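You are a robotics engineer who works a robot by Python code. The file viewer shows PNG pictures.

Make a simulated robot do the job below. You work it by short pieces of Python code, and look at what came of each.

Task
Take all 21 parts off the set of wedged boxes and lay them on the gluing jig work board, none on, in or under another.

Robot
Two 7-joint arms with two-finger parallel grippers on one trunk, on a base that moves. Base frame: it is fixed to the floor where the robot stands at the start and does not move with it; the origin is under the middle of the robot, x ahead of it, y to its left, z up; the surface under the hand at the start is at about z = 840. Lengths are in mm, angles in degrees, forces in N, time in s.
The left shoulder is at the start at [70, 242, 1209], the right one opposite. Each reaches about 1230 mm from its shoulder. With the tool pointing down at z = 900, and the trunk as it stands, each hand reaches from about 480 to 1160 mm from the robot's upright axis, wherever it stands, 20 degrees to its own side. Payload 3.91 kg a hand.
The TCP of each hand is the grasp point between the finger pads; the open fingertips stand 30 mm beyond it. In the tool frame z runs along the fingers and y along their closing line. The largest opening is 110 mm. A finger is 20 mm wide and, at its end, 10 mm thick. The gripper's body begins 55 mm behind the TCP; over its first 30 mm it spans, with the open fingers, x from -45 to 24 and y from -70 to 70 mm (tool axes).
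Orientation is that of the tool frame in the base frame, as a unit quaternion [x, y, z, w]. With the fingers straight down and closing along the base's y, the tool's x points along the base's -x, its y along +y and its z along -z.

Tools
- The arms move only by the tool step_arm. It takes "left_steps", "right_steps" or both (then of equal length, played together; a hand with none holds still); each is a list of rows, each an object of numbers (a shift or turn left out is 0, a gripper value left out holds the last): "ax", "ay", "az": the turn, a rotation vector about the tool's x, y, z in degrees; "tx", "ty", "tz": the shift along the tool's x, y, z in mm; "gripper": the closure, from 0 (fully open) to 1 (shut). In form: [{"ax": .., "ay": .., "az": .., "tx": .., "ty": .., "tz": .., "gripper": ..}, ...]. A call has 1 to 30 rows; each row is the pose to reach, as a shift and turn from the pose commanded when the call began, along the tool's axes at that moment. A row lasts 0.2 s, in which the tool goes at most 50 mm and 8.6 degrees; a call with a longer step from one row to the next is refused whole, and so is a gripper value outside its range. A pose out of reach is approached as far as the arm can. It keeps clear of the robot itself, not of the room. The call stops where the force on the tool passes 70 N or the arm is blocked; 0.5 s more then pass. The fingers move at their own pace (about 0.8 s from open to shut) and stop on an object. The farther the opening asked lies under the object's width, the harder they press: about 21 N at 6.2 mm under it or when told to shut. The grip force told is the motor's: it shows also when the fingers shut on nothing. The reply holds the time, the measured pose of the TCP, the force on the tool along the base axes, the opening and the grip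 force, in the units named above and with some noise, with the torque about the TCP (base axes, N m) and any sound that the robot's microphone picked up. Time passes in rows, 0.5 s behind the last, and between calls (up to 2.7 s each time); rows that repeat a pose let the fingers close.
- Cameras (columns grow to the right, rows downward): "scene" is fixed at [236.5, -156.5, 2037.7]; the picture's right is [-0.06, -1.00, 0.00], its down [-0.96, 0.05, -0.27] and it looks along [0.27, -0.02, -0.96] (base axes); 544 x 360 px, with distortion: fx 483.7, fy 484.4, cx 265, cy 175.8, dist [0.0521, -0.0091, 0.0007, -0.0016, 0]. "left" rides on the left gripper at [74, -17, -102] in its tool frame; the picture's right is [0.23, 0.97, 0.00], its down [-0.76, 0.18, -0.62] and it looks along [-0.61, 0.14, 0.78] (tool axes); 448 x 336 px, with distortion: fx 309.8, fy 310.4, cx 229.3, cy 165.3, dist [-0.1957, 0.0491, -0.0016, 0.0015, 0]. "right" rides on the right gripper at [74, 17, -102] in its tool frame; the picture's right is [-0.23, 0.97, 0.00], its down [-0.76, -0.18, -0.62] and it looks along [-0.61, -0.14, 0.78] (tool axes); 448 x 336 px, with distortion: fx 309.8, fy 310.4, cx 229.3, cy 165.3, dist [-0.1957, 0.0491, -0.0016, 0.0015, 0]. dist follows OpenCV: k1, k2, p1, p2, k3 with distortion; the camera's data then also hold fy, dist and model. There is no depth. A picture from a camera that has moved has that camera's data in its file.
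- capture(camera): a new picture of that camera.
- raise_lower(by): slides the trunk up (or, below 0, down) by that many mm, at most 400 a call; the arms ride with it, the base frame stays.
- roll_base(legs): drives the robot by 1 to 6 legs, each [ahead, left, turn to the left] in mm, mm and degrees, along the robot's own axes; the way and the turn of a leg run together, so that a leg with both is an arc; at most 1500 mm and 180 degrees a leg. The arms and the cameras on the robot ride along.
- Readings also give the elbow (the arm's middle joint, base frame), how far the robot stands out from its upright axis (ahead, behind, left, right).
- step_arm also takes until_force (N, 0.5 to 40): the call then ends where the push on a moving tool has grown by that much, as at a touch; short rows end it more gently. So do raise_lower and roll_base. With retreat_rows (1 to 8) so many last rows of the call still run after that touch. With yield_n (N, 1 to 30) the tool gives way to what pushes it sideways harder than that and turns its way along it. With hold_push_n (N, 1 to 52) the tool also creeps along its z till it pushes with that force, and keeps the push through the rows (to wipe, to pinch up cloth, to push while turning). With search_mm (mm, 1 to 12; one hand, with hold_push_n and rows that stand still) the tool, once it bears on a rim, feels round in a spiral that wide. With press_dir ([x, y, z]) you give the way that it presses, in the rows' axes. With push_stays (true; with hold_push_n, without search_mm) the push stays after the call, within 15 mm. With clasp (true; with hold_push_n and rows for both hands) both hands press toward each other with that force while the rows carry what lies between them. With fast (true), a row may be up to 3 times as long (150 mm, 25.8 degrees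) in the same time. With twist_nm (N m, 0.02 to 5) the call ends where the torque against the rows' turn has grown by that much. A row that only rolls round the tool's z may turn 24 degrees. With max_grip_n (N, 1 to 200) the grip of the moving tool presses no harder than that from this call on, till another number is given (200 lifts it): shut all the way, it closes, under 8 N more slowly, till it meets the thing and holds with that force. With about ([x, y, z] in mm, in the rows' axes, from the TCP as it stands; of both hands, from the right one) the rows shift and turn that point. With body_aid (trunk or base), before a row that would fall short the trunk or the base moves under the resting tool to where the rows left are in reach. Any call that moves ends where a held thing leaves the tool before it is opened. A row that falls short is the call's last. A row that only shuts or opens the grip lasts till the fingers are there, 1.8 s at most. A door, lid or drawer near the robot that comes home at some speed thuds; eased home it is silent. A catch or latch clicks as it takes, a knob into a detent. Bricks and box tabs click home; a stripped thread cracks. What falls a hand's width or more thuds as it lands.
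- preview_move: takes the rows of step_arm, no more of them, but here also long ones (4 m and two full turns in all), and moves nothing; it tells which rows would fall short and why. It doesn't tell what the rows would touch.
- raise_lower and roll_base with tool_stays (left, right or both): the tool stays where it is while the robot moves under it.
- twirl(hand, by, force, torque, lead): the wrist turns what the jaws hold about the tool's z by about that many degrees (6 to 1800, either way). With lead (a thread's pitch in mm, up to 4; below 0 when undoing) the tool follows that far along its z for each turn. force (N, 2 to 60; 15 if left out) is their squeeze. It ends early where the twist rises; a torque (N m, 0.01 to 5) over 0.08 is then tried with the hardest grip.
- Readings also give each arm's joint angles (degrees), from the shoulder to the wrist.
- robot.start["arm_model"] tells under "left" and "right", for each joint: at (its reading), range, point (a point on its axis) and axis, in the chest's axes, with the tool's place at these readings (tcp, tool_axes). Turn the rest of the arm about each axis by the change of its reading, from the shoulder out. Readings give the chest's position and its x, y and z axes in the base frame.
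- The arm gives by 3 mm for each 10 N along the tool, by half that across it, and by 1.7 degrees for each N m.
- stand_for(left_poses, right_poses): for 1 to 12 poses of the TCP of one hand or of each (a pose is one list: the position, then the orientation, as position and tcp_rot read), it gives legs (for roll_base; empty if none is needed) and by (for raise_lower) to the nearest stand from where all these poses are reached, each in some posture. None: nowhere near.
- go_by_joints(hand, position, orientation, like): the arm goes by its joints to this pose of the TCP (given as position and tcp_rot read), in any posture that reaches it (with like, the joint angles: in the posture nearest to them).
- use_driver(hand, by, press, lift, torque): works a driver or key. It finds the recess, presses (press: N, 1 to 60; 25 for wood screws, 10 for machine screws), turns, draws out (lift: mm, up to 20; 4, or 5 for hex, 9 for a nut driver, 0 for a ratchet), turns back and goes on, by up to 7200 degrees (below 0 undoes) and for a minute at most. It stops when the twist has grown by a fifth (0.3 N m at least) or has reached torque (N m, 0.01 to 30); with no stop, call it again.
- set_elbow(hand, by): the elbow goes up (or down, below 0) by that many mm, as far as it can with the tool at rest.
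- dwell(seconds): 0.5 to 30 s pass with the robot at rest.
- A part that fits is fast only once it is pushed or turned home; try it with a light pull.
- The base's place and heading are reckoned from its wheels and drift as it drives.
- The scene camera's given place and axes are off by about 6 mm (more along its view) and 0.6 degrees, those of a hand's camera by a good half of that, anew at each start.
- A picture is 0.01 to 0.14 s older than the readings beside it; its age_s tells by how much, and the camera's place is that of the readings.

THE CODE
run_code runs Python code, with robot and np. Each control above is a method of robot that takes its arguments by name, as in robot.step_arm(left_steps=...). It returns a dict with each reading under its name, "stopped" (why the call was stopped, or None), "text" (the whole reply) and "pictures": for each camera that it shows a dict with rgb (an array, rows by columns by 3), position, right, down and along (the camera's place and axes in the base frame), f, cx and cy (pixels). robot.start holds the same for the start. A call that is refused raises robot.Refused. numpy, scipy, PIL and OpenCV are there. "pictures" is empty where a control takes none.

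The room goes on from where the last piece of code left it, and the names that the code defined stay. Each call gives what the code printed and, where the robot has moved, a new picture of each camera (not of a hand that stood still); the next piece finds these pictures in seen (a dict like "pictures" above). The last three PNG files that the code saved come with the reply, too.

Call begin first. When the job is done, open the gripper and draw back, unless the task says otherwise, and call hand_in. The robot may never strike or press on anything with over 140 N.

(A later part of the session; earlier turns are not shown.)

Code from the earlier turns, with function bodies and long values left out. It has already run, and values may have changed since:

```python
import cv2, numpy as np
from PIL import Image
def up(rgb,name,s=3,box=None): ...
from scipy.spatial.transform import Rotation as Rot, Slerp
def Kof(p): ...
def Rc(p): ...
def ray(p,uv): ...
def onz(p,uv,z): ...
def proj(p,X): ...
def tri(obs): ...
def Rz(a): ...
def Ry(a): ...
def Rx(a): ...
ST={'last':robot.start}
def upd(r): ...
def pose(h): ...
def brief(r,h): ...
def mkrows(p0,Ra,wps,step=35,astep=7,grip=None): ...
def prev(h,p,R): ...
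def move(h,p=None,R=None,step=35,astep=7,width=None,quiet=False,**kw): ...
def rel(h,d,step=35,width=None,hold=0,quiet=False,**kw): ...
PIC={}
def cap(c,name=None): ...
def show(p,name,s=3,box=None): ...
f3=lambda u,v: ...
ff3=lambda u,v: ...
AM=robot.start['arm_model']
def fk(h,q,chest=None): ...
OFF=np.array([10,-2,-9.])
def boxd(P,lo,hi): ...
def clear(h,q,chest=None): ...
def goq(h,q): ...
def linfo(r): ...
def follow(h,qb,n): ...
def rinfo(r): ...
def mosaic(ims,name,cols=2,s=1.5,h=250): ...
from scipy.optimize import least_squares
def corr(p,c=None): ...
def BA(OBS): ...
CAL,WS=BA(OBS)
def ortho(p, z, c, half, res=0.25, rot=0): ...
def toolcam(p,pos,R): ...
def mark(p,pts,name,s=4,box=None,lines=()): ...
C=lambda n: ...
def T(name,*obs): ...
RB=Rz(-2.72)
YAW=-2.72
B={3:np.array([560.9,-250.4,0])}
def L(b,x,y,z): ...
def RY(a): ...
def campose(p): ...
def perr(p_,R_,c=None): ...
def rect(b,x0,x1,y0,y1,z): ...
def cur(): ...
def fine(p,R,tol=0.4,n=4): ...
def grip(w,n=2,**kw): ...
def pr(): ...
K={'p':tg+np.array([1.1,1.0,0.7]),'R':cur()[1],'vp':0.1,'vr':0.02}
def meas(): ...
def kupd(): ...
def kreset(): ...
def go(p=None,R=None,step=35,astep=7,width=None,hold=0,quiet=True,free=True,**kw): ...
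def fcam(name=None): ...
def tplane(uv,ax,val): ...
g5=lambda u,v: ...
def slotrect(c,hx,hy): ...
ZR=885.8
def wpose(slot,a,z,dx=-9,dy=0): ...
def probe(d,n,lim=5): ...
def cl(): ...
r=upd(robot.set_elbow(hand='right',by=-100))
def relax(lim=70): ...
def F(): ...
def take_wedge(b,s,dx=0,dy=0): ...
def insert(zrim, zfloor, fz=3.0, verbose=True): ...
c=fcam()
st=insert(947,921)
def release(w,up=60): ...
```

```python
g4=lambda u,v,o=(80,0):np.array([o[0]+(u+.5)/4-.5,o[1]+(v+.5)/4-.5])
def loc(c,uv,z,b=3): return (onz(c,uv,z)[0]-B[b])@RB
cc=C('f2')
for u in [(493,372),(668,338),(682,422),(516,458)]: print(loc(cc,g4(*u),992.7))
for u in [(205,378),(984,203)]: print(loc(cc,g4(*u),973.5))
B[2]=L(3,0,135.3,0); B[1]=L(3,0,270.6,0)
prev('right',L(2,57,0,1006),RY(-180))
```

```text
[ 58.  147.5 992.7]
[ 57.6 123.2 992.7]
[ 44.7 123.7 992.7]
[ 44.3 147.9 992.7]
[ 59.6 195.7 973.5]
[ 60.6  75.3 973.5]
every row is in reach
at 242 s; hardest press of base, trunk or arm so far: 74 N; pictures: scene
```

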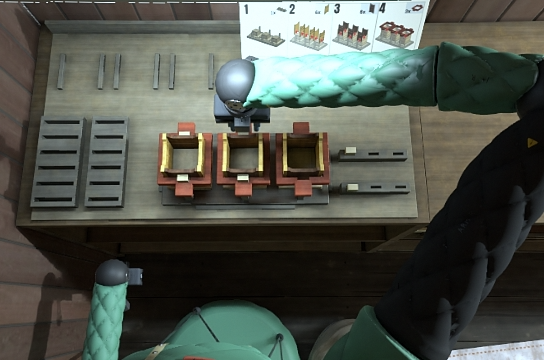

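```python
B[2]=L(3,0,135.5,0); B[1]=L(3,0,271,0)
take_wedge(2,1,-0.3,0); cl()
go([590,-437,1085],RY(-180),step=25); cl()
go(*wpose('F2',-180,990,-9,-0.8),step=25); go(*wpose('F2',-180,970,-9,-0.8),step=10); go(*wpose('F2',-180,958,-9,-0.8),step=5); cl()
c=fcam(); mark(c,[],'a.png',6,(190,50,300,170),slotrect(WS['F2'],3.4,12.75));
st=insert(947,921)
if st=='seated':
    print(K['p']-wpose('F2',-180,921,0,0)[0])
    release(40,160)
    go([560,-330,1085],RY(-90),astep=8); go(L(2,-57,-40,1080),RY(0),astep=8); cl()
    go(L(2,-57.5,0,1060),RY(0),step=15);go(L(2,-57.5,0,1045),RY(0),step=10); cl()
    mark(fcam('n2'),[],'b.png',4,(80,0,380,220),rect(2,-58.3,-45,-12,12,992.7)+rect(2,-60,60,-60,60,973.5));
```

```text
right p [ 627.3 -118.8 1005.7] F [1.2, 0.4, 0.2] T [0.0, 0.02, -0.03] w 23.2 g 20.7 elb [494.4, -544.3, 1438.7] stop None
right p [ 625.2 -118.4 1091.2] F [0.0, -0.3, -0.1] T [0.0, -0.01, 0.0] w 23.2 g 20.8 elb [464.3, -548.6, 1480.9] stop None
   q [-64.8 139.8  62.  122.8 -79.5  70.7  78.7] elb [465.3, -567.4, 1444.8] chest 1273.0 shelf 58 wall 473 sheet 51
   q [-39.6 108.9  32.5 124.8 -83.4  74.7  47.8] elb [215.9, -749.8, 1402.2] chest 1275.2 shelf 127 wall 652 sheet 64
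   q [-50.5 114.7  26.4 122.  -90.6  59.4  50.7] elb [275.6, -726.9, 1406.0] chest 1276.8 shelf 194 wall 651 sheet 37
    z 948.6 F [-0.7  2.2  0.6] T [0.19, -0.02, -0.03]
    z 947.1 F [0.3 3.1 1.7] T [0.19, -0.01, -0.02]
    z 937.1 F [ 2.5 -0.1  0.5] T [-0.02, -0.14, -0.02]
    z 933.1 F [-0.7  1.7  1.5] T [0.1, 0.01, 0.0]
    z 922.1 F [ 0.2 -0.7  1.7] T [-0.01, 0.01, 0.03]
    z 920.6 F [ 2.5 -0.8  5.2] T [-0.02, -0.03, -0.01]
   seated [ 596.4 -436.5  920.6] [ 2.5 -0.8  5.2]
[ 9.5  0.5 -0.4]
right p [ 596.7 -435.1  921.9] F [0.6, 0.3, -1.2] T [0.0, 0.0, 0.01] w 40.0 g 0.1 elb [300.3, -715.9, 1404.1] stop None
   q [-53.3 138.5  48.7 137.8 -81.8  61.  -92.9] elb [423.6, -582.0, 1508.8] chest 1276.3 shelf 106 wall 511 sheet 208
   q [-57.5 144.4  49.4 136.4 -85.1  58.  -87.6] elb [465.1, -533.1, 1502.8] chest 1276.7 shelf 76 wall 473 sheet 203
at 283 s; hardest press of base, trunk or arm so far: 74 N; pictures: scene, right, a.png, b.png
```

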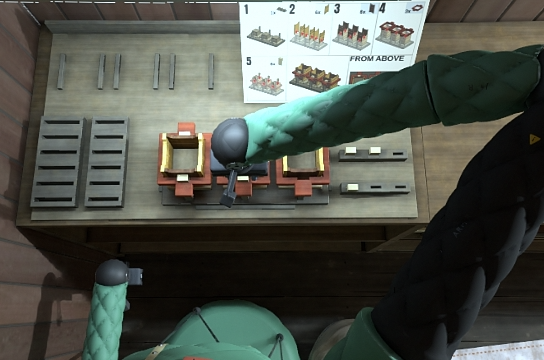

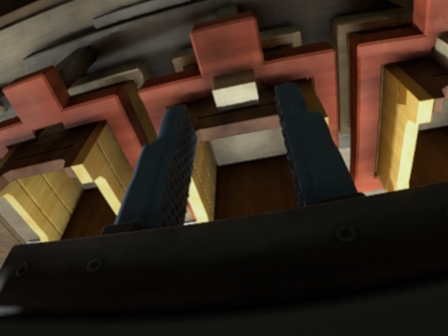

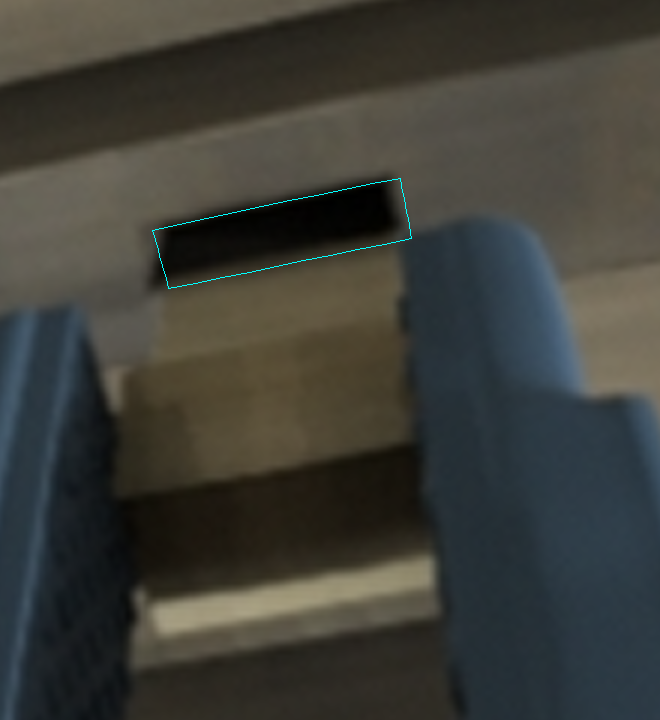

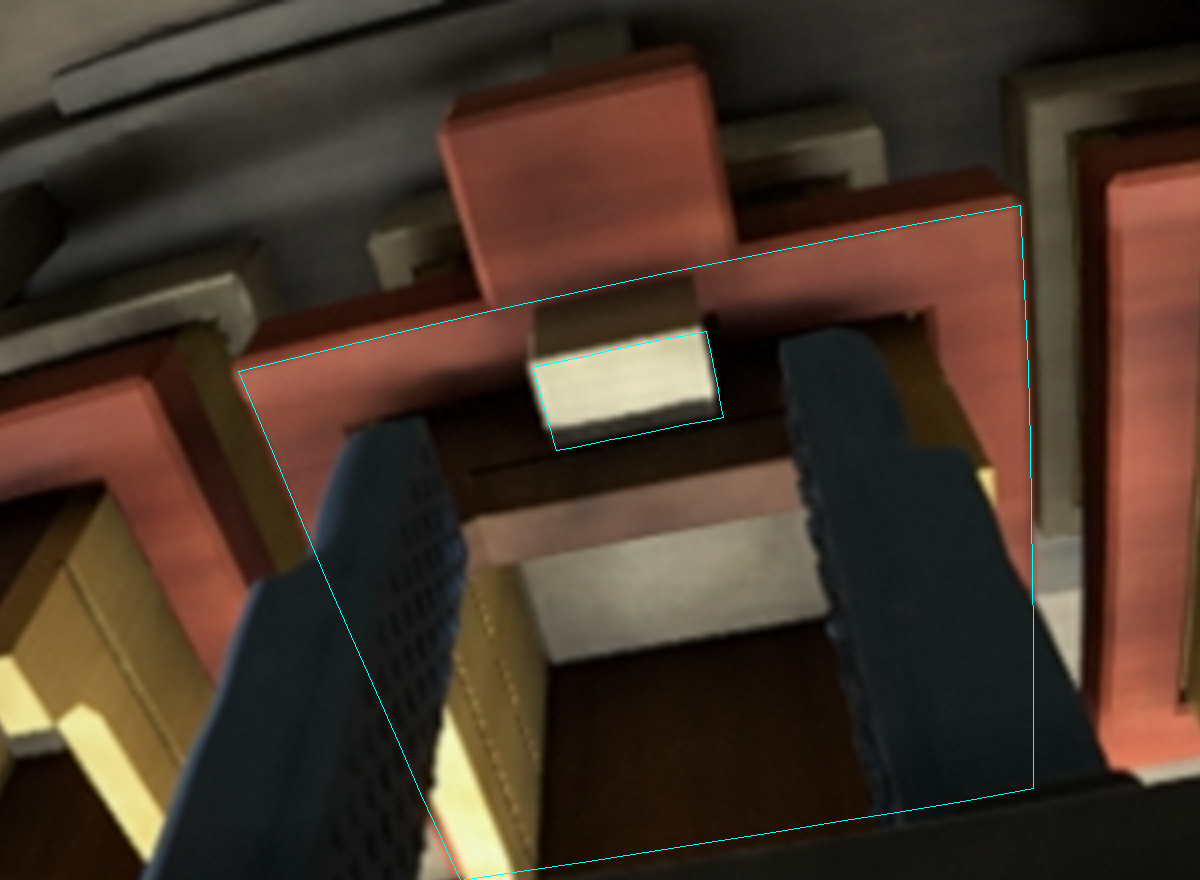

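```python
prev('right',L(2,-57.8,0,1006),RY(0))
take_wedge(2,-1,-0.5,-0.5); cl()
go([500,-433,1085],RY(0),step=25); cl()
go(*wpose('N2',0,990,-9,-0.7),step=25); go(*wpose('N2',0,970,-9,-0.7),step=10); go(*wpose('N2',0,958,-9,-0.7),step=5); cl()
c=fcam(); mark(c,[],'a.png',6,(190,50,300,170),slotrect(WS['N2'],3.4,12.75));
st=insert(947,921)
if st=='seated':
    print(K['p']-wpose('N2',0,921,0,0)[0])
    release(40,160); cl()
```

```text
every row is in reach
right p [ 508.8 -112.6 1005.5] F [-0.9, -0.5, 0.2] T [0.0, 0.0, 0.0] w 23.1 g 20.5 elb [485.0, -529.7, 1478.3] stop None
right p [ 509.6 -112.9 1091.1] F [0.6, 0.0, 0.1] T [-0.01, 0.0, 0.01] w 23.1 g 20.8 elb [443.6, -553.0, 1523.2] stop None
   q [-54.  142.5  52.1 136.9 -79.6  60.7 -90.1] elb [443.6, -553.0, 1523.2] chest 1275.0 shelf 93 wall 475 sheet 213
   q [ -35.8   96.3   33.6  135.3  -88.3   84.6 -128.6] elb [139.7, -778.0, 1322.6] chest 1274.9 shelf 162 wall 653 sheet 205
   q [ -48.    99.9   27.5  134.  -100.2   70.3 -125.4] elb [171.5, -771.7, 1324.7] chest 1275.1 shelf 274 wall 654 sheet 199
    z 944.2 F [-3.1 -1.1 -0.3] T [-0.07, 0.18, 0.0]
    z 942.7 F [-2.  -0.1  1.2] T [-0.03, 0.09, 0.0]
    z 919.2 F [-3.2  0.   3.5] T [-0.01, 0.11, 0.03]
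    z 917.7 F [-2.9  0.8 11.2] T [0.07, -0.01, 0.02]
   seated [ 491.5 -432.4  917.7] [-2.9  0.8 11.2]
[-10.7   0.9  -3.3]
right p [ 492.3 -430.6  921.6] F [0.1, -0.4, 0.4] T [0.01, 0.01, 0.02] w 39.9 g 0.0 elb [194.3, -765.4, 1342.8] stop None
   q [ -31.1   95.8   28.2  136.4  -88.9   84.1 -128.2] elb [137.4, -779.1, 1322.8] chest 1276.2 shelf 170 wall 653 sheet 214
at 317 s; hardest press of base, trunk or arm so far: 74 N; pictures: scene, right, a.png
```

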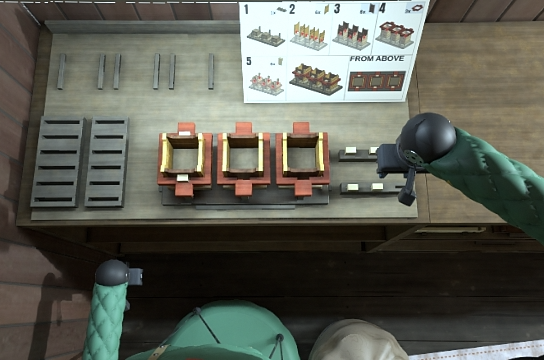

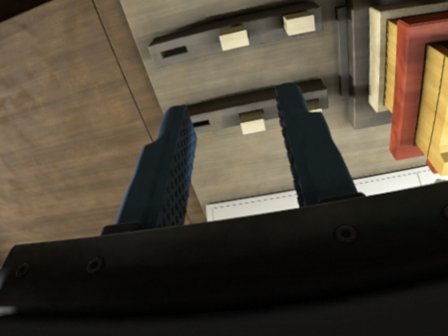

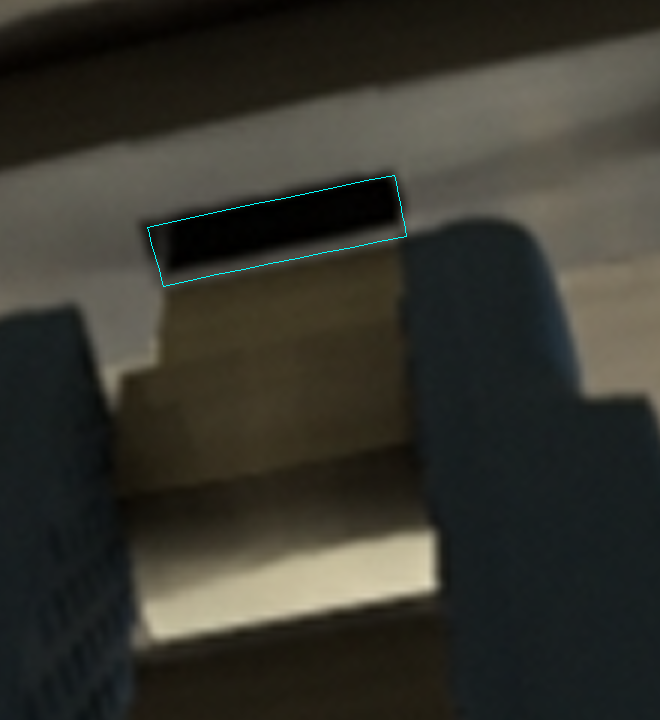

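```python
RNG=np.array(AM['right']['range'])
def ik(p,R,ez,q0):
    def res(q):
        pts,Rt=fk('right',q)
        return np.r_[pts[7]+OFF-p,np.degrees(Rot.from_matrix(Rt@R.T).as_rotvec())*5,(pts[3][2]-ez)*0.2]
    s=least_squares(res,q0); return s.x,np.abs(s.fun).max()
q=np.array(ST['last']['right_joint angles'])
for qq in (q,[-31,90,28,136,-89,84,-128],[40,90,-43,136,-89,84,-128],[110,90,-113,136,-89,84,-128]):
    pts,Rt=fk('right',qq); print(pts[3],pts[7]+OFF,Rt[:,2]*100)
qb=np.array([100,40,-100,125,-85,85,-90.])
for nm,p_,a in [('N3',[490,-493,921],0),('b3 near',L(3,-57,0,1006),0),('b1 near',L(1,-57,0,1006),0),('b1 far',L(1,57,0,1006),-180),('b1 high',L(1,0,0,1170),-90),
   ('rack near',[520,340,1020],-90),('rack far',[730,330,1020],-90),('rack near+',[520,340,1020],90),('rack far+',[730,330,1020],90),('rail L',[800,290,900],0),('rail R',[790,20,900],0)]:
    for ez in (1250,1350):
        qq,e=ik(np.array(p_,float),RY(a),ez,qb+[0,0,0,0,0,0,-a]); c,pts,_=clear('right',qq)
        print(nm,ez,qq,round(e,1),pts[3],{k:int(c[k]) for k in ('wall','shelf','sheet')})
```

```text
[ 126.4 -779.9 1322.5] [ 492.  -430.2 1077.3] [   1.1    0.1 -100. ]
[  98.6 -784.3 1275.5] [ 484.9 -437.  1060.2] [  1.5   8.7 -99.6]
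[  98.5 -784.3 1275.4] [ 484.8 -436.9 1060.1] [  1.5   8.7 -99.6]
[  98.6 -784.3 1275.4] [ 484.8 -436.9 1060.1] [  1.5   8.7 -99.6]
N3 1250 [  -4.1   88.4  -16.   129.7 -104.1   75.9 -135.7] 0.0 [  95.4 -783.9 1250. ] {'wall': 653, 'shelf': 312, 'sheet': 201}
N3 1350 [ 333.7  100.6 -360.6  129.7 -100.2   63.3 -132.8] 0.0 [ 138.1 -775.3 1350. ] {'wall': 653, 'shelf': 296, 'sheet': 201}
b3 near 1250 [  84.5   64.4  -94.8  138.7  -98.6   85.5 -102.6] 0.0 [ 327.3 -715.5 1250. ] {'wall': 610, 'shelf': 231, 'sheet': 199}
b3 near 1350 [ 107.9   60.9 -121.1  138.7  -95.5   73.5 -101.1] 0.0 [ 344.1 -700.7 1350. ] {'wall': 610, 'shelf': 204, 'sheet': 199}
b1 near 1250 [ 87.   28.7 -96.5 127.9 -96.7  85.3 -77.7] 0.0 [ 553.3 -471.4 1250. ] {'wall': 339, 'shelf': 151, 'sheet': 163}
b1 near 1350 [  99.4   26.2 -108.8  127.9  -91.9   73.3  -76.8] 0.0 [ 557.5 -451.4 1350. ] {'wall': 339, 'shelf': 55, 'sheet': 205}
b1 far 1250 [ 86.8  29.  -95.1 115.1 -95.   85.2  89. ] 0.0 [ 551.9 -474.2 1250. ] {'wall': 339, 'shelf': 151, 'sheet': 111}
b1 far 1350 [  99.4   26.6 -109.2  115.1  -88.2   73.    89.4] 0.0 [ 555.9 -455.1 1350. ] {'wall': 339, 'shelf': 56, 'sheet': 111}
b1 high 1250 [ 85.3  27.7 -74.5 121.4 -86.2 103.5   6.3] 0.0 [ 556.7 -463.8 1250. ] {'wall': 314, 'shelf': 59, 'sheet': 160}
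b1 high 1350 [ 98.   29.4 -87.9 121.4 -80.5  91.5   4.8] 0.0 [ 545.7 -477.6 1350. ] {'wall': 314, 'shelf': 59, 'sheet': 177}
rack near 1250 [ 87.   -6.1 -94.   97.9 -93.1  86.7  16.8] 0.0 [ 595.5 -150.2 1250. ] {'wall': -1, 'shelf': 146, 'sheet': 141}
rack near 1350 [  98.5   -7.8 -103.6   97.9  -83.1   74.3   16.4] 0.0 [ 588.2 -134.7 1350. ] {'wall': -1, 'shelf': 50, 'sheet': 216}
rack far 1250 [ 86.9  -5.9 -93.1  73.9 -91.8  86.6  -7.4] 0.0 [ 595.7 -151.9 1250. ] {'wall': -2, 'shelf': 146, 'sheet': 137}
rack far 1350 [  98.8   -8.2 -108.7   73.9  -75.2   73.7   -8.9] 0.0 [ 587.8 -132.7 1350. ] {'wall': -2, 'shelf': 50, 'sheet': 201}
rack near+ 1250 [  87.    -6.1  -94.    97.9  -93.1   86.7 -163.2] 0.0 [ 595.5 -150.3 1250. ] {'wall': 57, 'shelf': 146, 'sheet': 141}
rack near+ 1350 [  98.5   -7.8 -103.6   97.9  -83.1   74.3 -163.6] 0.0 [ 588.2 -134.8 1350. ] {'wall': 57, 'shelf': 50, 'sheet': 216}
rack far+ 1250 [  86.9   -5.9  -93.1   73.9  -91.8   86.6 -187.4] 0.0 [ 595.8 -151.9 1250. ] {'wall': 57, 'shelf': 146, 'sheet': 137}
rack far+ 1350 [  98.8   -8.1 -108.7   73.9  -75.2   73.7 -188.9] 0.0 [ 587.8 -132.7 1350. ] {'wall': 57, 'shelf': 50, 'sheet': 201}
rail L 1250 [  88.    -7.  -109.6   64.1  -82.7   71.8 -107.1] 0.0 [ 594.2 -143.2 1250. ] {'wall': 59, 'shelf': 146, 'sheet': 113}
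rail L 1350 [ 100.4  -14.3 -131.5   64.1  -56.8   57.5 -112.9] 0.0 [ 575.1  -84.1 1350. ] {'wall': 59, 'shelf': 55, 'sheet': 185}
rail R 1250 [  87.8   21.6 -106.8   90.4  -91.9   72.5 -108. ] 0.0 [ 577.3 -410.1 1250. ] {'wall': 329, 'shelf': 147, 'sheet': -13}
rail R 1350 [  99.8   16.1 -124.3   90.4  -78.8   59.  -109.2] 0.0 [ 585.4 -364.9 1350. ] {'wall': 329, 'shelf': 47, 'sheet': 2}
at 317 s; hardest press of base, trunk or arm so far: 74 N; pictures: none, as the robot has not moved
```

```python
def goq(h,q):
    pts,Rt=fk(h,q)
    r=upd(robot.go_by_joints(hand=h,position=[float(x) for x in pts[7]+OFF],orientation=[float(x) for x in Rot.from_matrix(Rt).as_quat()],like=[float(x) for x in q]))
    brief(r,h); cl(); return r
go([500,-440,1120],RY(0))
q=np.array(ST['last']['right_joint angles']); print(q)
q1=q.copy(); q1[1]=90; q1[0]=0; q1[2]=q[2]+q[0]
r=goq('right',q1)
```

```text
[ -27.5   96.    29.9  134.7  -84.7   87.8 -129.9]
right p [ 491.8 -444.6 1099.4] F [0.5, -0.3, 0.3] T [0.0, -0.01, 0.01] w 39.9 g 0.0 elb [108.1, -782.5, 1307.8] stop None
   q [  -1.6   93.5    2.1  134.8  -84.    83.9 -130.1] elb [108.1, -782.5, 1307.8] chest 1274.1 shelf 155 wall 654 sheet 215
at 320 s; hardest press of base, trunk or arm so far: 74 N; pictures: scene, right
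```

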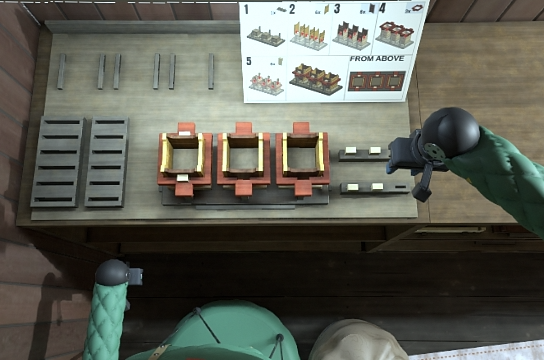

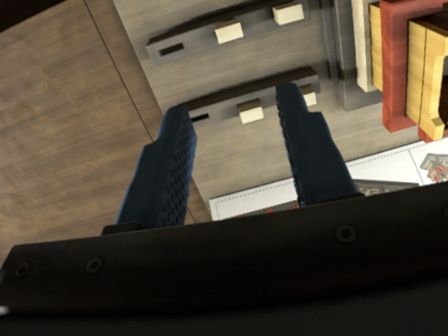

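```python
r=goq('right',np.array([45,88,-44,134.7,-86,86,-129.]))
q=np.array(r['right_joint angles'])
if not r['stopped'] and q[0]>20:
    r=goq('right',np.array([88,82,-88,134.7,-88,88,-122.]))
kreset()
```

```text
right p [ 499.1 -429.5 1081.1] F [0.1, -0.1, -1.3] T [-0.02, -0.01, -0.02] w 39.9 g 0.0 elb [120.1, -783.9, 1260.3] stop None
   q [  34.7   87.8  -34.4  134.9  -87.    85.4 -129.1] elb [120.1, -783.9, 1260.3] chest 1275.6 shelf 169 wall 652 sheet 208
right p [ 515.4 -390.7 1080.2] F [0.3, 0.0, -1.8] T [0.0, -0.04, 0.01] w 39.9 g 0.2 elb [182.9, -772.7, 1270.1] stop None
   q [  80.    81.8  -80.6  134.9  -89.6   88.2 -121.6] elb [182.9, -772.7, 1270.1] chest 1280.7 shelf 159 wall 653 sheet 189
at 328 s; hardest press of base, trunk or arm so far: 74 N; pictures: scene, right
```

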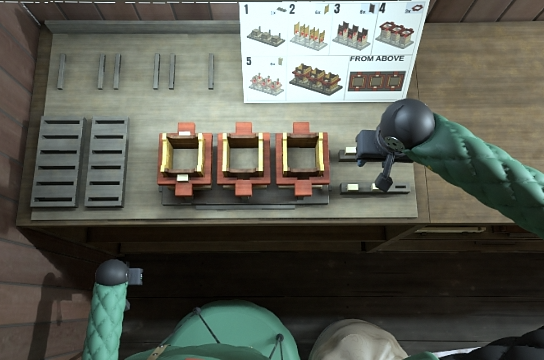

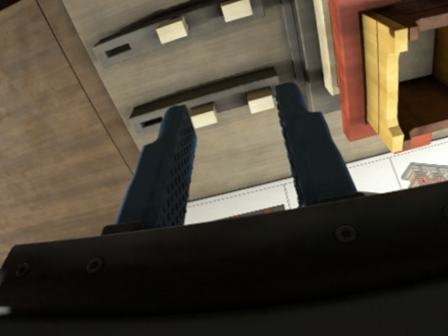

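```python
def relax(lo=1130,hi=1310):
    for i in range(3):
        ez=ST['last']['right_elbow'][2]
        if ez>hi or ez<lo:
            r=upd(robot.set_elbow(hand='right',by=float(np.clip(1240-ez,-80,80)))); K['vp']+=0.15; K['vr']+=0.005; kupd()
            if r['stopped']: raise RuntimeError(r['text'])
        else: break
def travel(p,R,seg=130,aseg=50,verbose=False,**kw):
    p0,Ra=K['p'].copy(),K['R'].copy(); p=np.array(p,float); rv=Rot.from_matrix(Ra.T@R).as_rotvec()
    n=int(max(1,np.ceil(np.linalg.norm(p-p0)/seg),np.ceil(np.degrees(np.linalg.norm(rv))/aseg)))
    for i in range(1,n+1):
        go(p0+(p-p0)*i/n,Ra@Rot.from_rotvec(rv*i/n).as_matrix(),**{'step':25,'astep':7,**kw})
        if verbose: cl()
        relax()
        c=clear('right',ST['last']['right_joint angles'])[0]
        if c['shelf']<30: cl(); raise RuntimeError('shelf near')
travel(L(3,-40,0,1090),RY(0),verbose=True)
travel(L(1,-57.5,0,1090),RY(0),verbose=True)
go(L(1,-57.5,0,1060),RY(0),step=15);go(L(1,-57.5,0,1045),RY(0),step=10); cl()
mark(fcam('n1'),[],'b.png',4,(80,0,380,220),rect(1,-58.3,-45,-12,12,992.7)+rect(1,-60,60,-60,60,973.5));
```

```text
q [  79.7   73.4  -79.8  137.2  -91.4   90.9 -112.6] elb [256.5, -751.2, 1259.2] chest 1284.6 shelf 156 wall 652 sheet 193
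   q [  81.5   63.7  -81.2  137.7  -92.    93.7 -103.6] elb [339.7, -715.9, 1250.1] chest 1286.3 shelf 152 wall 608 sheet 194
   q [ 82.4  52.  -81.8 136.9 -91.8  95.1 -92.7] elb [428.0, -647.0, 1245.0] chest 1285.7 shelf 152 wall 519 sheet 200
   q [ 82.7  40.1 -82.4 133.9 -92.2  96.1 -83.9] elb [503.5, -564.3, 1235.7] chest 1284.2 shelf 157 wall 427 sheet 202
   q [ 83.4  28.8 -83.5 129.2 -92.6  96.4 -77.3] elb [558.4, -472.3, 1227.8] chest 1282.1 shelf 161 wall 338 sheet 154
   q [ 80.2  29.  -86.8 128.8 -97.8  94.3 -78.4] elb [555.1, -472.7, 1206.0] chest 1288.0 shelf 190 wall 338 sheet 147
at 336 s; hardest press of base, trunk or arm so far: 74 N; pictures: scene, right, b.png
```

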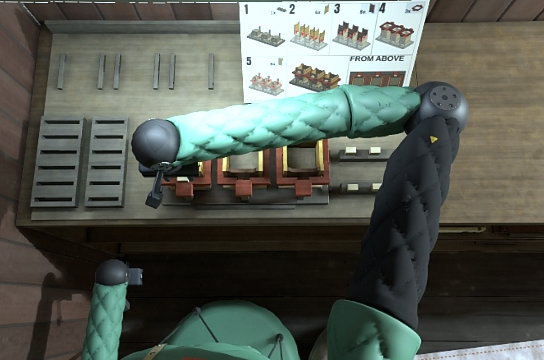

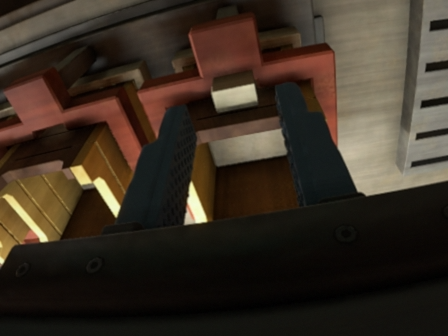

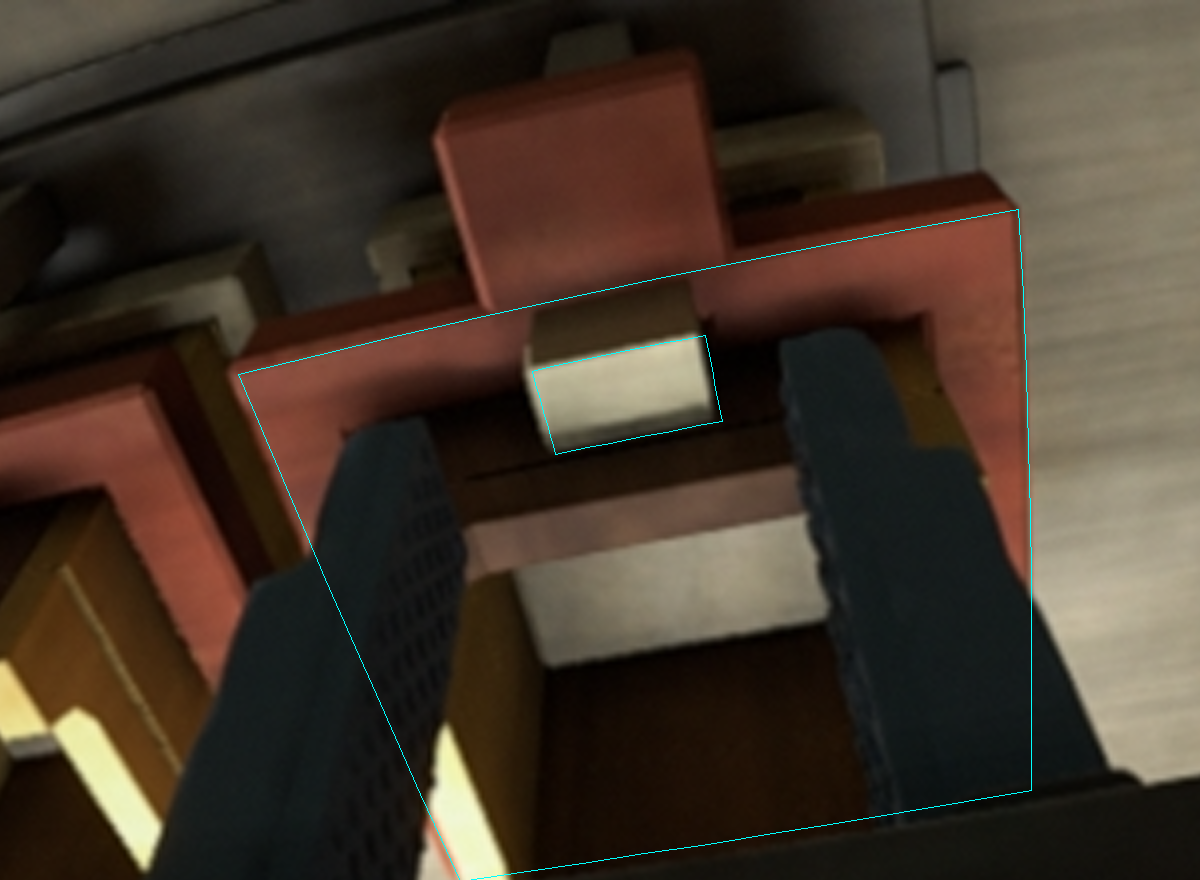

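```python
take_wedge(1,-1,0,-0.8); cl()
p_,R_=wpose('N3',0,1088,-9.3,-0.7)
travel(p_,R_,verbose=True)
go(*wpose('N3',0,990,-9.3,-0.7),step=20); cl(); go(*wpose('N3',0,970,-9.3,-0.7),step=10); go(*wpose('N3',0,958,-9.3,-0.7),step=5); cl()
c=fcam(); mark(c,[],'a.png',6,(190,50,300,170),slotrect(WS['N3'],3.4,12.75));
```

```text
right p [ 516.6   22.1 1006. ] F [0.5, 0.4, -0.1] T [-0.01, -0.02, -0.01] w 23.1 g 20.8 elb [546.6, -477.0, 1185.7] stop None
right p [ 515.9   21.  1090.2] F [0.8, -0.4, -0.5] T [0.02, -0.01, 0.0] w 23.1 g 21.1 elb [556.7, -474.9, 1231.5] stop None
   q [ 82.6  29.3 -83.3 129.4 -93.3  96.1 -77.6] elb [556.7, -474.9, 1231.5] chest 1288.0 shelf 160 wall 341 sheet 155
   q [ 81.8  45.3 -82.1 136.4 -92.6  95.6 -86.7] elb [470.4, -605.2, 1235.4] chest 1290.1 shelf 159 wall 468 sheet 212
   q [  80.4   62.8  -80.8  139.7  -92.4   93.8 -100.8] elb [348.5, -706.8, 1251.4] chest 1292.1 shelf 160 wall 596 sheet 212
   q [  77.6   79.6  -78.3  138.7  -92.2   91.2 -118.4] elb [200.8, -772.0, 1269.3] chest 1291.6 shelf 162 wall 652 sheet 213
   q [  75.2   92.3  -76.4  133.2  -90.6   88.6 -136.3] elb [85.9, -783.3, 1294.8] chest 1286.9 shelf 163 wall 653 sheet 214
   q [  67.3   91.1  -81.4  131.7  -99.5   79.  -135.8] elb [93.1, -783.7, 1281.1] chest 1287.3 shelf 249 wall 653 sheet 201
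   q [  64.9   90.1  -82.8  130.5 -101.8   76.6 -135.9] elb [102.6, -784.2, 1280.5] chest 1287.3 shelf 278 wall 653 sheet 199
at 355 s; hardest press of base, trunk or arm so far: 74 N; pictures: scene, right, a.png
```

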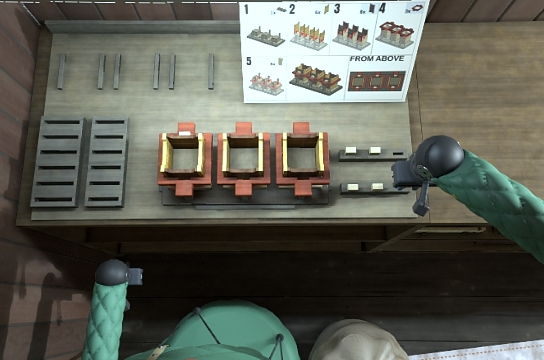

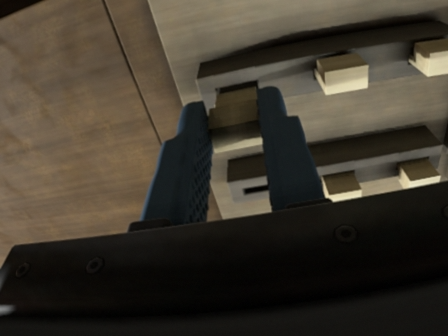

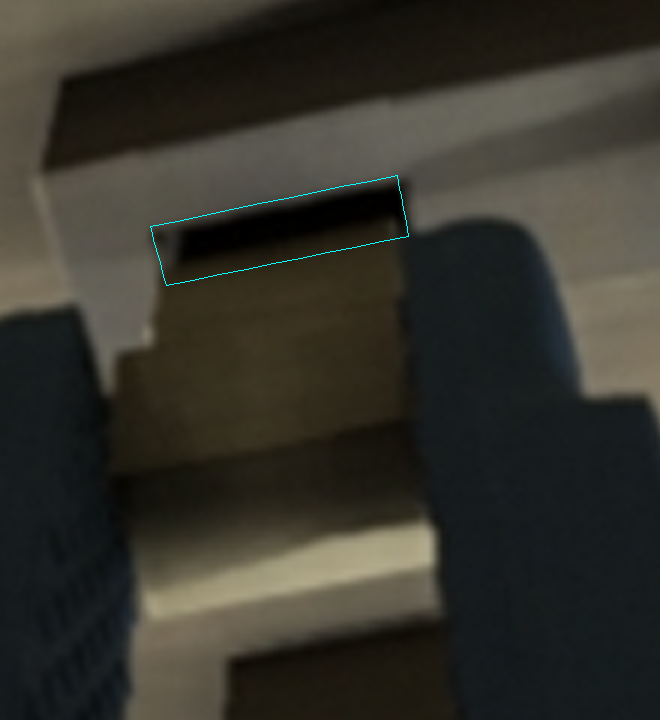

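```python
go(*wpose('N3',0,954,-7.9,-1.2),step=5)
st=insert(947,921)
if st=='seated':
    print(K['p']-wpose('N3',0,921,0,0)[0])
    release(40,165); cl()
    travel([580,-250,1088],RY(-90),verbose=True)
    travel(L(1,57,0,1088),RY(-179.9),verbose=True)
    go(L(1,57,0,1060),RY(-180),step=15);go(L(1,57,0,1045),RY(-180),step=10); cl()
    mark(fcam('f1'),[],'b.png',4,(80,0,380,220),rect(1,57.8,44.5,-12,12,992.7)+rect(1,-60,60,-60,60,973.5));
```

```text
z 921.5 F [ 0.3 -0.6  2. ] T [0.02, 0.02, -0.01]
    z 920.0 F [-0.1 -0.6  4.6] T [0.0, -0.04, -0.03]
   seated [ 491.4 -492.   920. ] [-0.1 -0.6  4.6]
[-7.7  1.2 -1. ]
right p [ 492.5 -491.7  921.8] F [-0.3, 0.4, -0.4] T [-0.01, 0.01, 0.0] w 39.9 g 0.1 elb [113.8, -783.9, 1267.9] stop None
   q [  69.6   92.3  -71.3  132.9  -90.7   88.5 -136.8] elb [85.5, -783.9, 1292.3] chest 1287.7 shelf 164 wall 652 sheet 212
   q [ 71.6  76.5 -71.1 133.8 -92.8  93.6 -75.7] elb [225.3, -761.1, 1251.9] chest 1290.0 shelf 144 wall 652 sheet 143
   q [ 74.6  60.  -73.4 130.4 -93.9  97.4 -18.4] elb [362.7, -695.6, 1221.1] chest 1290.4 shelf 132 wall 580 sheet 93
   q [ 76.   49.3 -74.6 127.5 -94.4  99.1  19.1] elb [440.3, -630.9, 1204.4] chest 1288.1 shelf 129 wall 503 sheet 87
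   q [ 76.5  38.6 -75.7 122.7 -96.3 100.2  54.7] elb [503.4, -554.0, 1193.5] chest 1286.8 shelf 132 wall 434 sheet 88
   q [ 79.8  28.7 -79.2 116.4 -95.7  99.4  89.1] elb [556.5, -471.0, 1205.4] chest 1286.3 shelf 129 wall 337 sheet 126
   q [ 77.1  29.1 -81.  116.2 -99.6  96.9  88.3] elb [548.0, -475.7, 1181.6] chest 1286.3 shelf 171 wall 338 sheet 114
at 381 s; hardest press of base, trunk or arm so far: 74 N; pictures: scene, right, b.png
```

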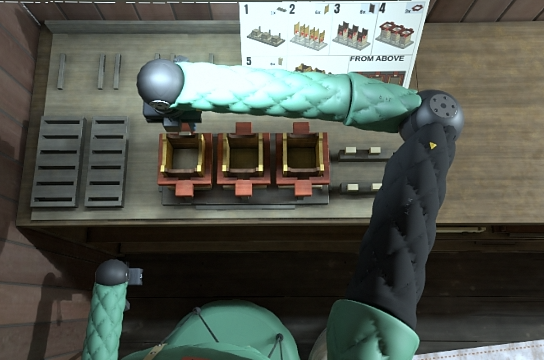

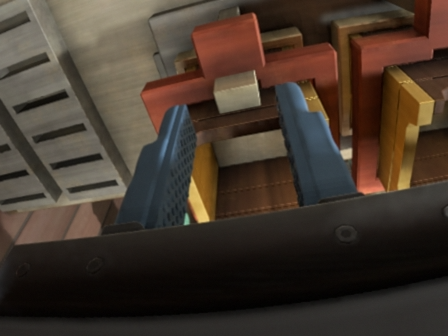

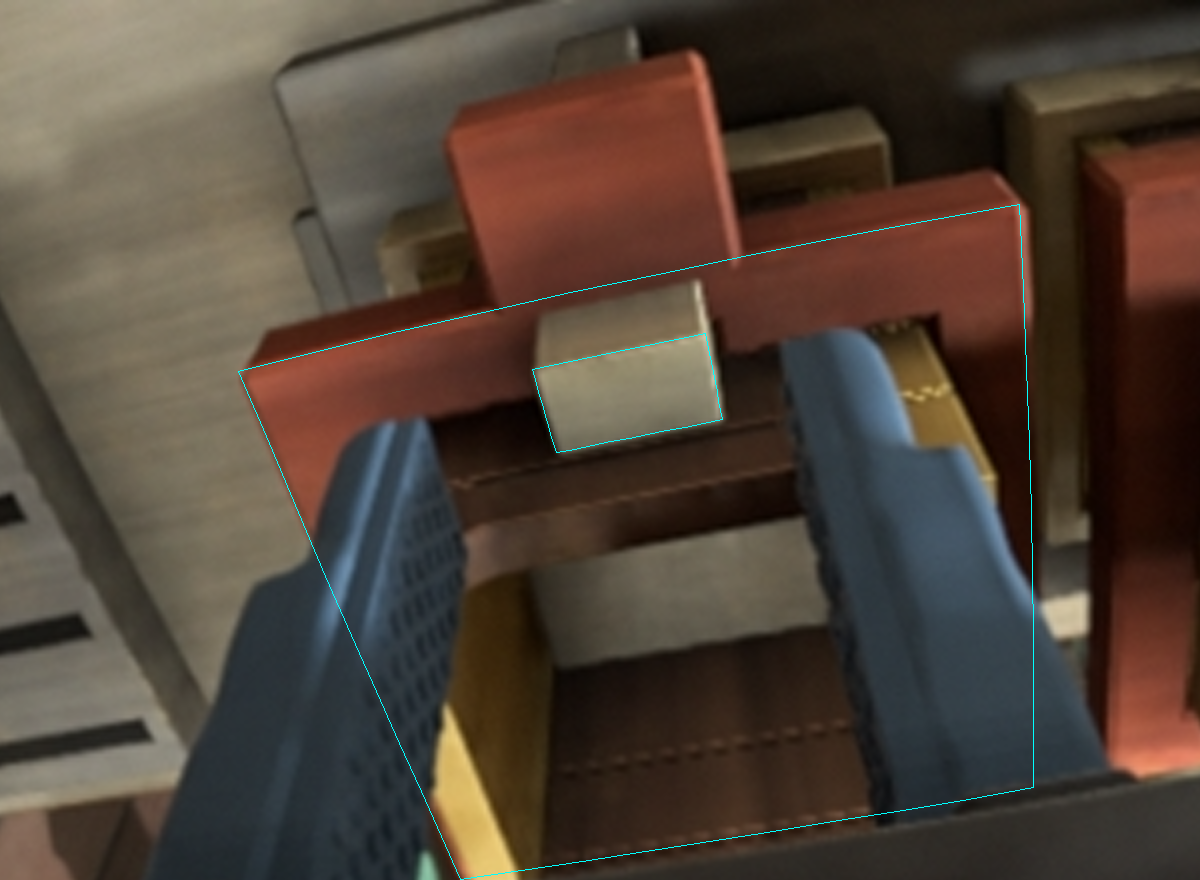

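```python
relax.__defaults__=(1185,1300)
relax()
take_wedge(1,1,-0.3,-0.2); cl()
p_,R_=wpose('F3',-180,1088,-9,-0.7)
travel(L(3,57,0,1090),RY(-180),verbose=False); travel(p_,R_,verbose=True)
go(*wpose('F3',-180,990,-9,-0.7),step=20); cl(); go(*wpose('F3',-180,970,-9,-0.7),step=10); go(*wpose('F3',-180,958,-9,-0.7),step=5); cl()
c=fcam(); mark(c,[],'a.png',6,(190,50,300,170),slotrect(WS['F3'],3.4,12.75));
```

```text
right p [ 632.5   18.  1005.9] F [-0.4, -0.1, -0.3] T [0.0, 0.0, 0.02] w 23.1 g 20.9 elb [556.8, -482.2, 1229.0] stop None
right p [ 631.6   18.3 1091.5] F [-1.1, 0.1, 1.2] T [0.0, -0.01, 0.01] w 23.1 g 21.3 elb [560.5, -477.9, 1274.4] stop None
   q [ 88.2  29.5 -88.4 116.3 -91.3  91.3  89.1] elb [560.5, -477.9, 1274.4] chest 1287.6 shelf 124 wall 337 sheet 126
   q [ 87.2  72.1 -87.7 125.1 -91.1  90.2  55.4] elb [270.5, -746.9, 1282.0] chest 1288.6 shelf 129 wall 652 sheet 55
   q [ 85.   82.8 -85.4 121.2 -91.4  89.9  41.2] elb [172.8, -777.5, 1283.3] chest 1289.2 shelf 128 wall 653 sheet 62
   q [ 80.5  81.7 -92.  119.9 -97.5  80.7  41.7] elb [184.6, -773.0, 1270.1] chest 1288.7 shelf 221 wall 653 sheet 37
   q [ 78.   80.9 -92.9 119.  -99.3  78.1  41.5] elb [188.9, -771.6, 1260.6] chest 1288.4 shelf 248 wall 653 sheet 36
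at 401 s; hardest press of base, trunk or arm so far: 74 N; pictures: scene, right, a.png
```

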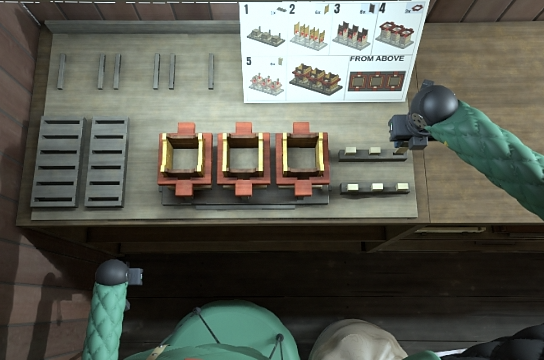

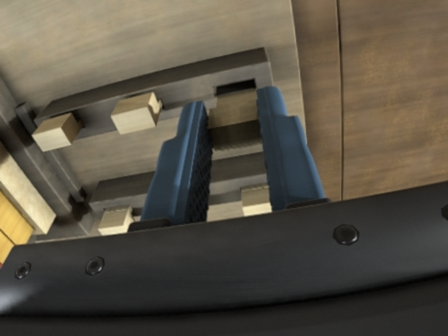

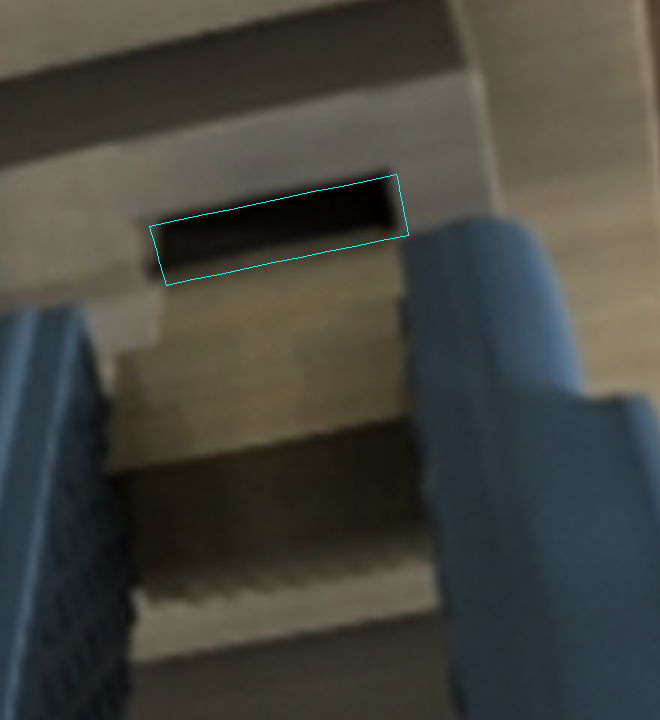

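```python
go(*wpose('F3',-180,954,-9.2,0),step=5)
st=insert(947,921)
if st=='seated':
    print(K['p']-wpose('F3',-180,921,0,0)[0])
    release(40,165); cl()
    travel([590,-200,1100],RY(-90),width=110); travel([660,0,1090],RY(0),verbose=True)
    travel([770,30,1060],RY(0)); cl(); fcam('r1')
    travel([790,160,1020],RY(0)); cl(); fcam('r2')
    travel([790,280,1020],RY(0)); cl(); fcam('r3')
    travel([660,280,1030],RY(0)); cl(); fcam('r4')
    travel([560,280,1030],RY(0)); cl(); fcam('r5')
    travel([500,280,1030],RY(0)); cl(); fcam('r6')
    mosaic([PIC['r%d'%i]['rgb'] for i in range(1,7)],'a.png')
```

```text
z 924.5 F [-2.9 -0.4  1.2] T [0.0, 0.13, -0.03]
    z 920.0 F [-0.3  0.1  4. ] T [0.04, 0.06, 0.0]
   seated [ 592.8 -497.2  920. ] [-0.3  0.1  4. ]
[ 8.6 -0.3 -1. ]
right p [ 594.6 -495.7  921. ] F [0.5, -0.3, -0.1] T [-0.02, 0.03, -0.04] w 40.1 g 0.1 elb [196.4, -767.4, 1253.2] stop None
   q [ 84.4  82.5 -85.1 121.2 -91.2  89.8  41. ] elb [176.8, -774.7, 1284.3] chest 1289.8 shelf 130 wall 653 sheet 59
   q [ 85.6  42.6 -85.2 122.1 -91.8  93.1 -52.8] elb [491.8, -583.9, 1261.6] chest 1291.9 shelf 121 wall 455 sheet 80
   q [ 86.3  30.7 -86.9 113.6 -92.8  92.3 -94.8] elb [551.7, -488.9, 1267.3] chest 1293.8 shelf 127 wall 354 sheet 92
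   q [  84.9   24.5  -87.8   96.9  -95.    90.4 -105.2] elb [575.4, -434.0, 1250.5] chest 1293.2 shelf 144 wall 319 sheet 63
   q [  83.1   11.   -89.2   84.3  -97.1   88.7 -103.6] elb [604.8, -310.5, 1231.8] chest 1292.7 shelf 163 wall 190 sheet 68
   q [  83.4   -1.5  -89.4   72.   -96.9   88.5 -103.4] elb [605.9, -192.5, 1234.1] chest 1293.1 shelf 160 wall 69 sheet 105
   q [ 83.3   1.4 -90.1  90.4 -97.1  89.7 -88.4] elb [605.4, -221.2, 1233.8] chest 1294.2 shelf 160 wall 74 sheet 123
   q [ 82.4   1.3 -90.4 101.7 -98.   90.9 -77.1] elb [607.8, -220.6, 1221.8] chest 1294.4 shelf 169 wall 79 sheet 120
   q [ 82.    0.5 -91.1 107.7 -98.4  91.3 -70.3] elb [606.0, -212.9, 1219.5] chest 1294.4 shelf 173 wall 84 sheet 119
at 438 s; hardest press of base, trunk or arm so far: 74 N; pictures: scene, right, a.png
```

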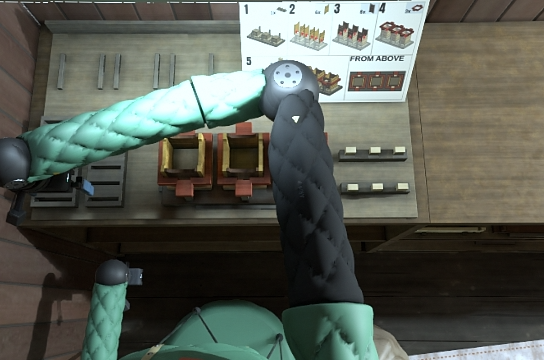

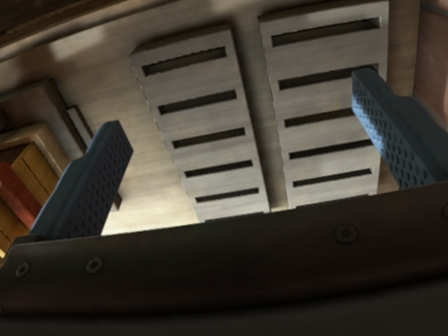

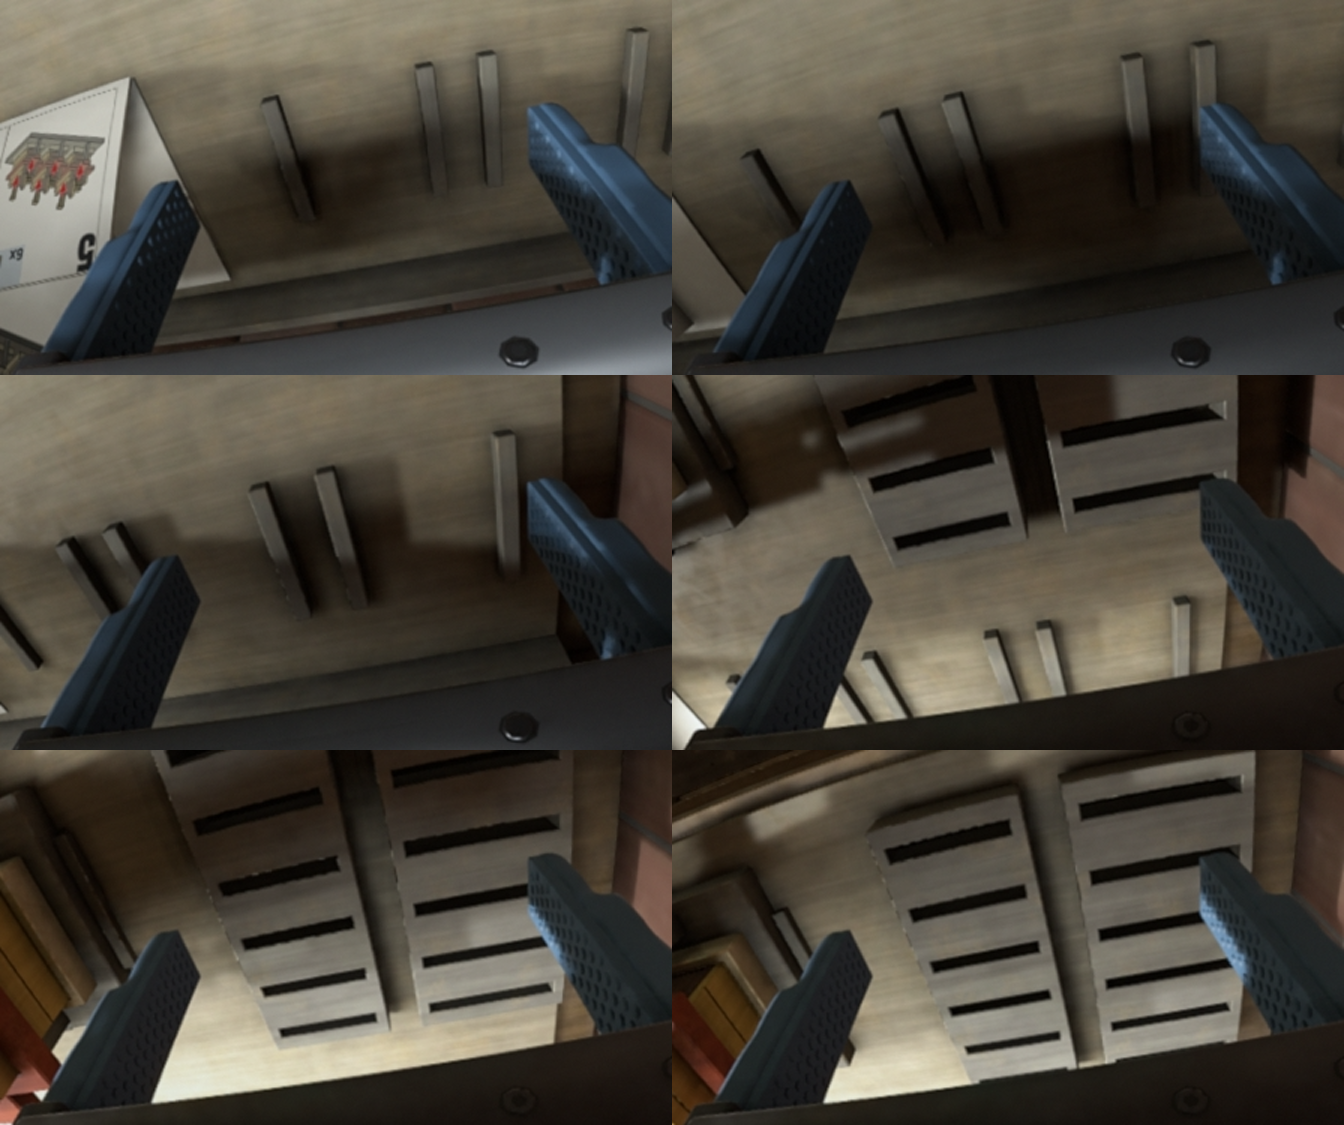

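```python
def W(x,y,z): return RB@np.array([x,y,z],float)
def orthoL(p,z,xr,yr,res=0.25,grid=20):
    c=W((xr[0]+xr[1])/2,(yr[0]+yr[1])/2,0)
    im=ortho(p,z,c,((xr[1]-xr[0])/2,(yr[1]-yr[0])/2),res,YAW).copy()
    if grid:
        for x in range(int(np.ceil(xr[0]/grid))*grid,int(xr[1]),grid):
            v=int(round((xr[1]-x)/res)); cv2.line(im,(0,v),(10,v),(0,255,0),1); cv2.putText(im,str(x),(12,v+4),0,0.4,(0,255,0),1)
        for y in range(int(np.ceil(yr[0]/grid))*grid,int(yr[1]),grid):
            u=int(round((yr[1]-y)/res)); cv2.line(im,(u,0),(u,10),(0,255,0),1); cv2.putText(im,str(y),(u-12,24),0,0.4,(0,255,0),1)
    return im
ims=[orthoL(C(n),ZR,(480,740),(190,430),0.4) for n in ('r4','r5','r6')]
Image.fromarray(np.hstack(ims)).save('a.png')
ims=[orthoL(C(n),868,(780,960),(-100,460),0.5) for n in ('r1','r2','r3')]
Image.fromarray(np.vstack(ims)).save('b.png')
```

```text
at 438 s; hardest press of base, trunk or arm so far: 74 N; pictures: a.png, b.png
```

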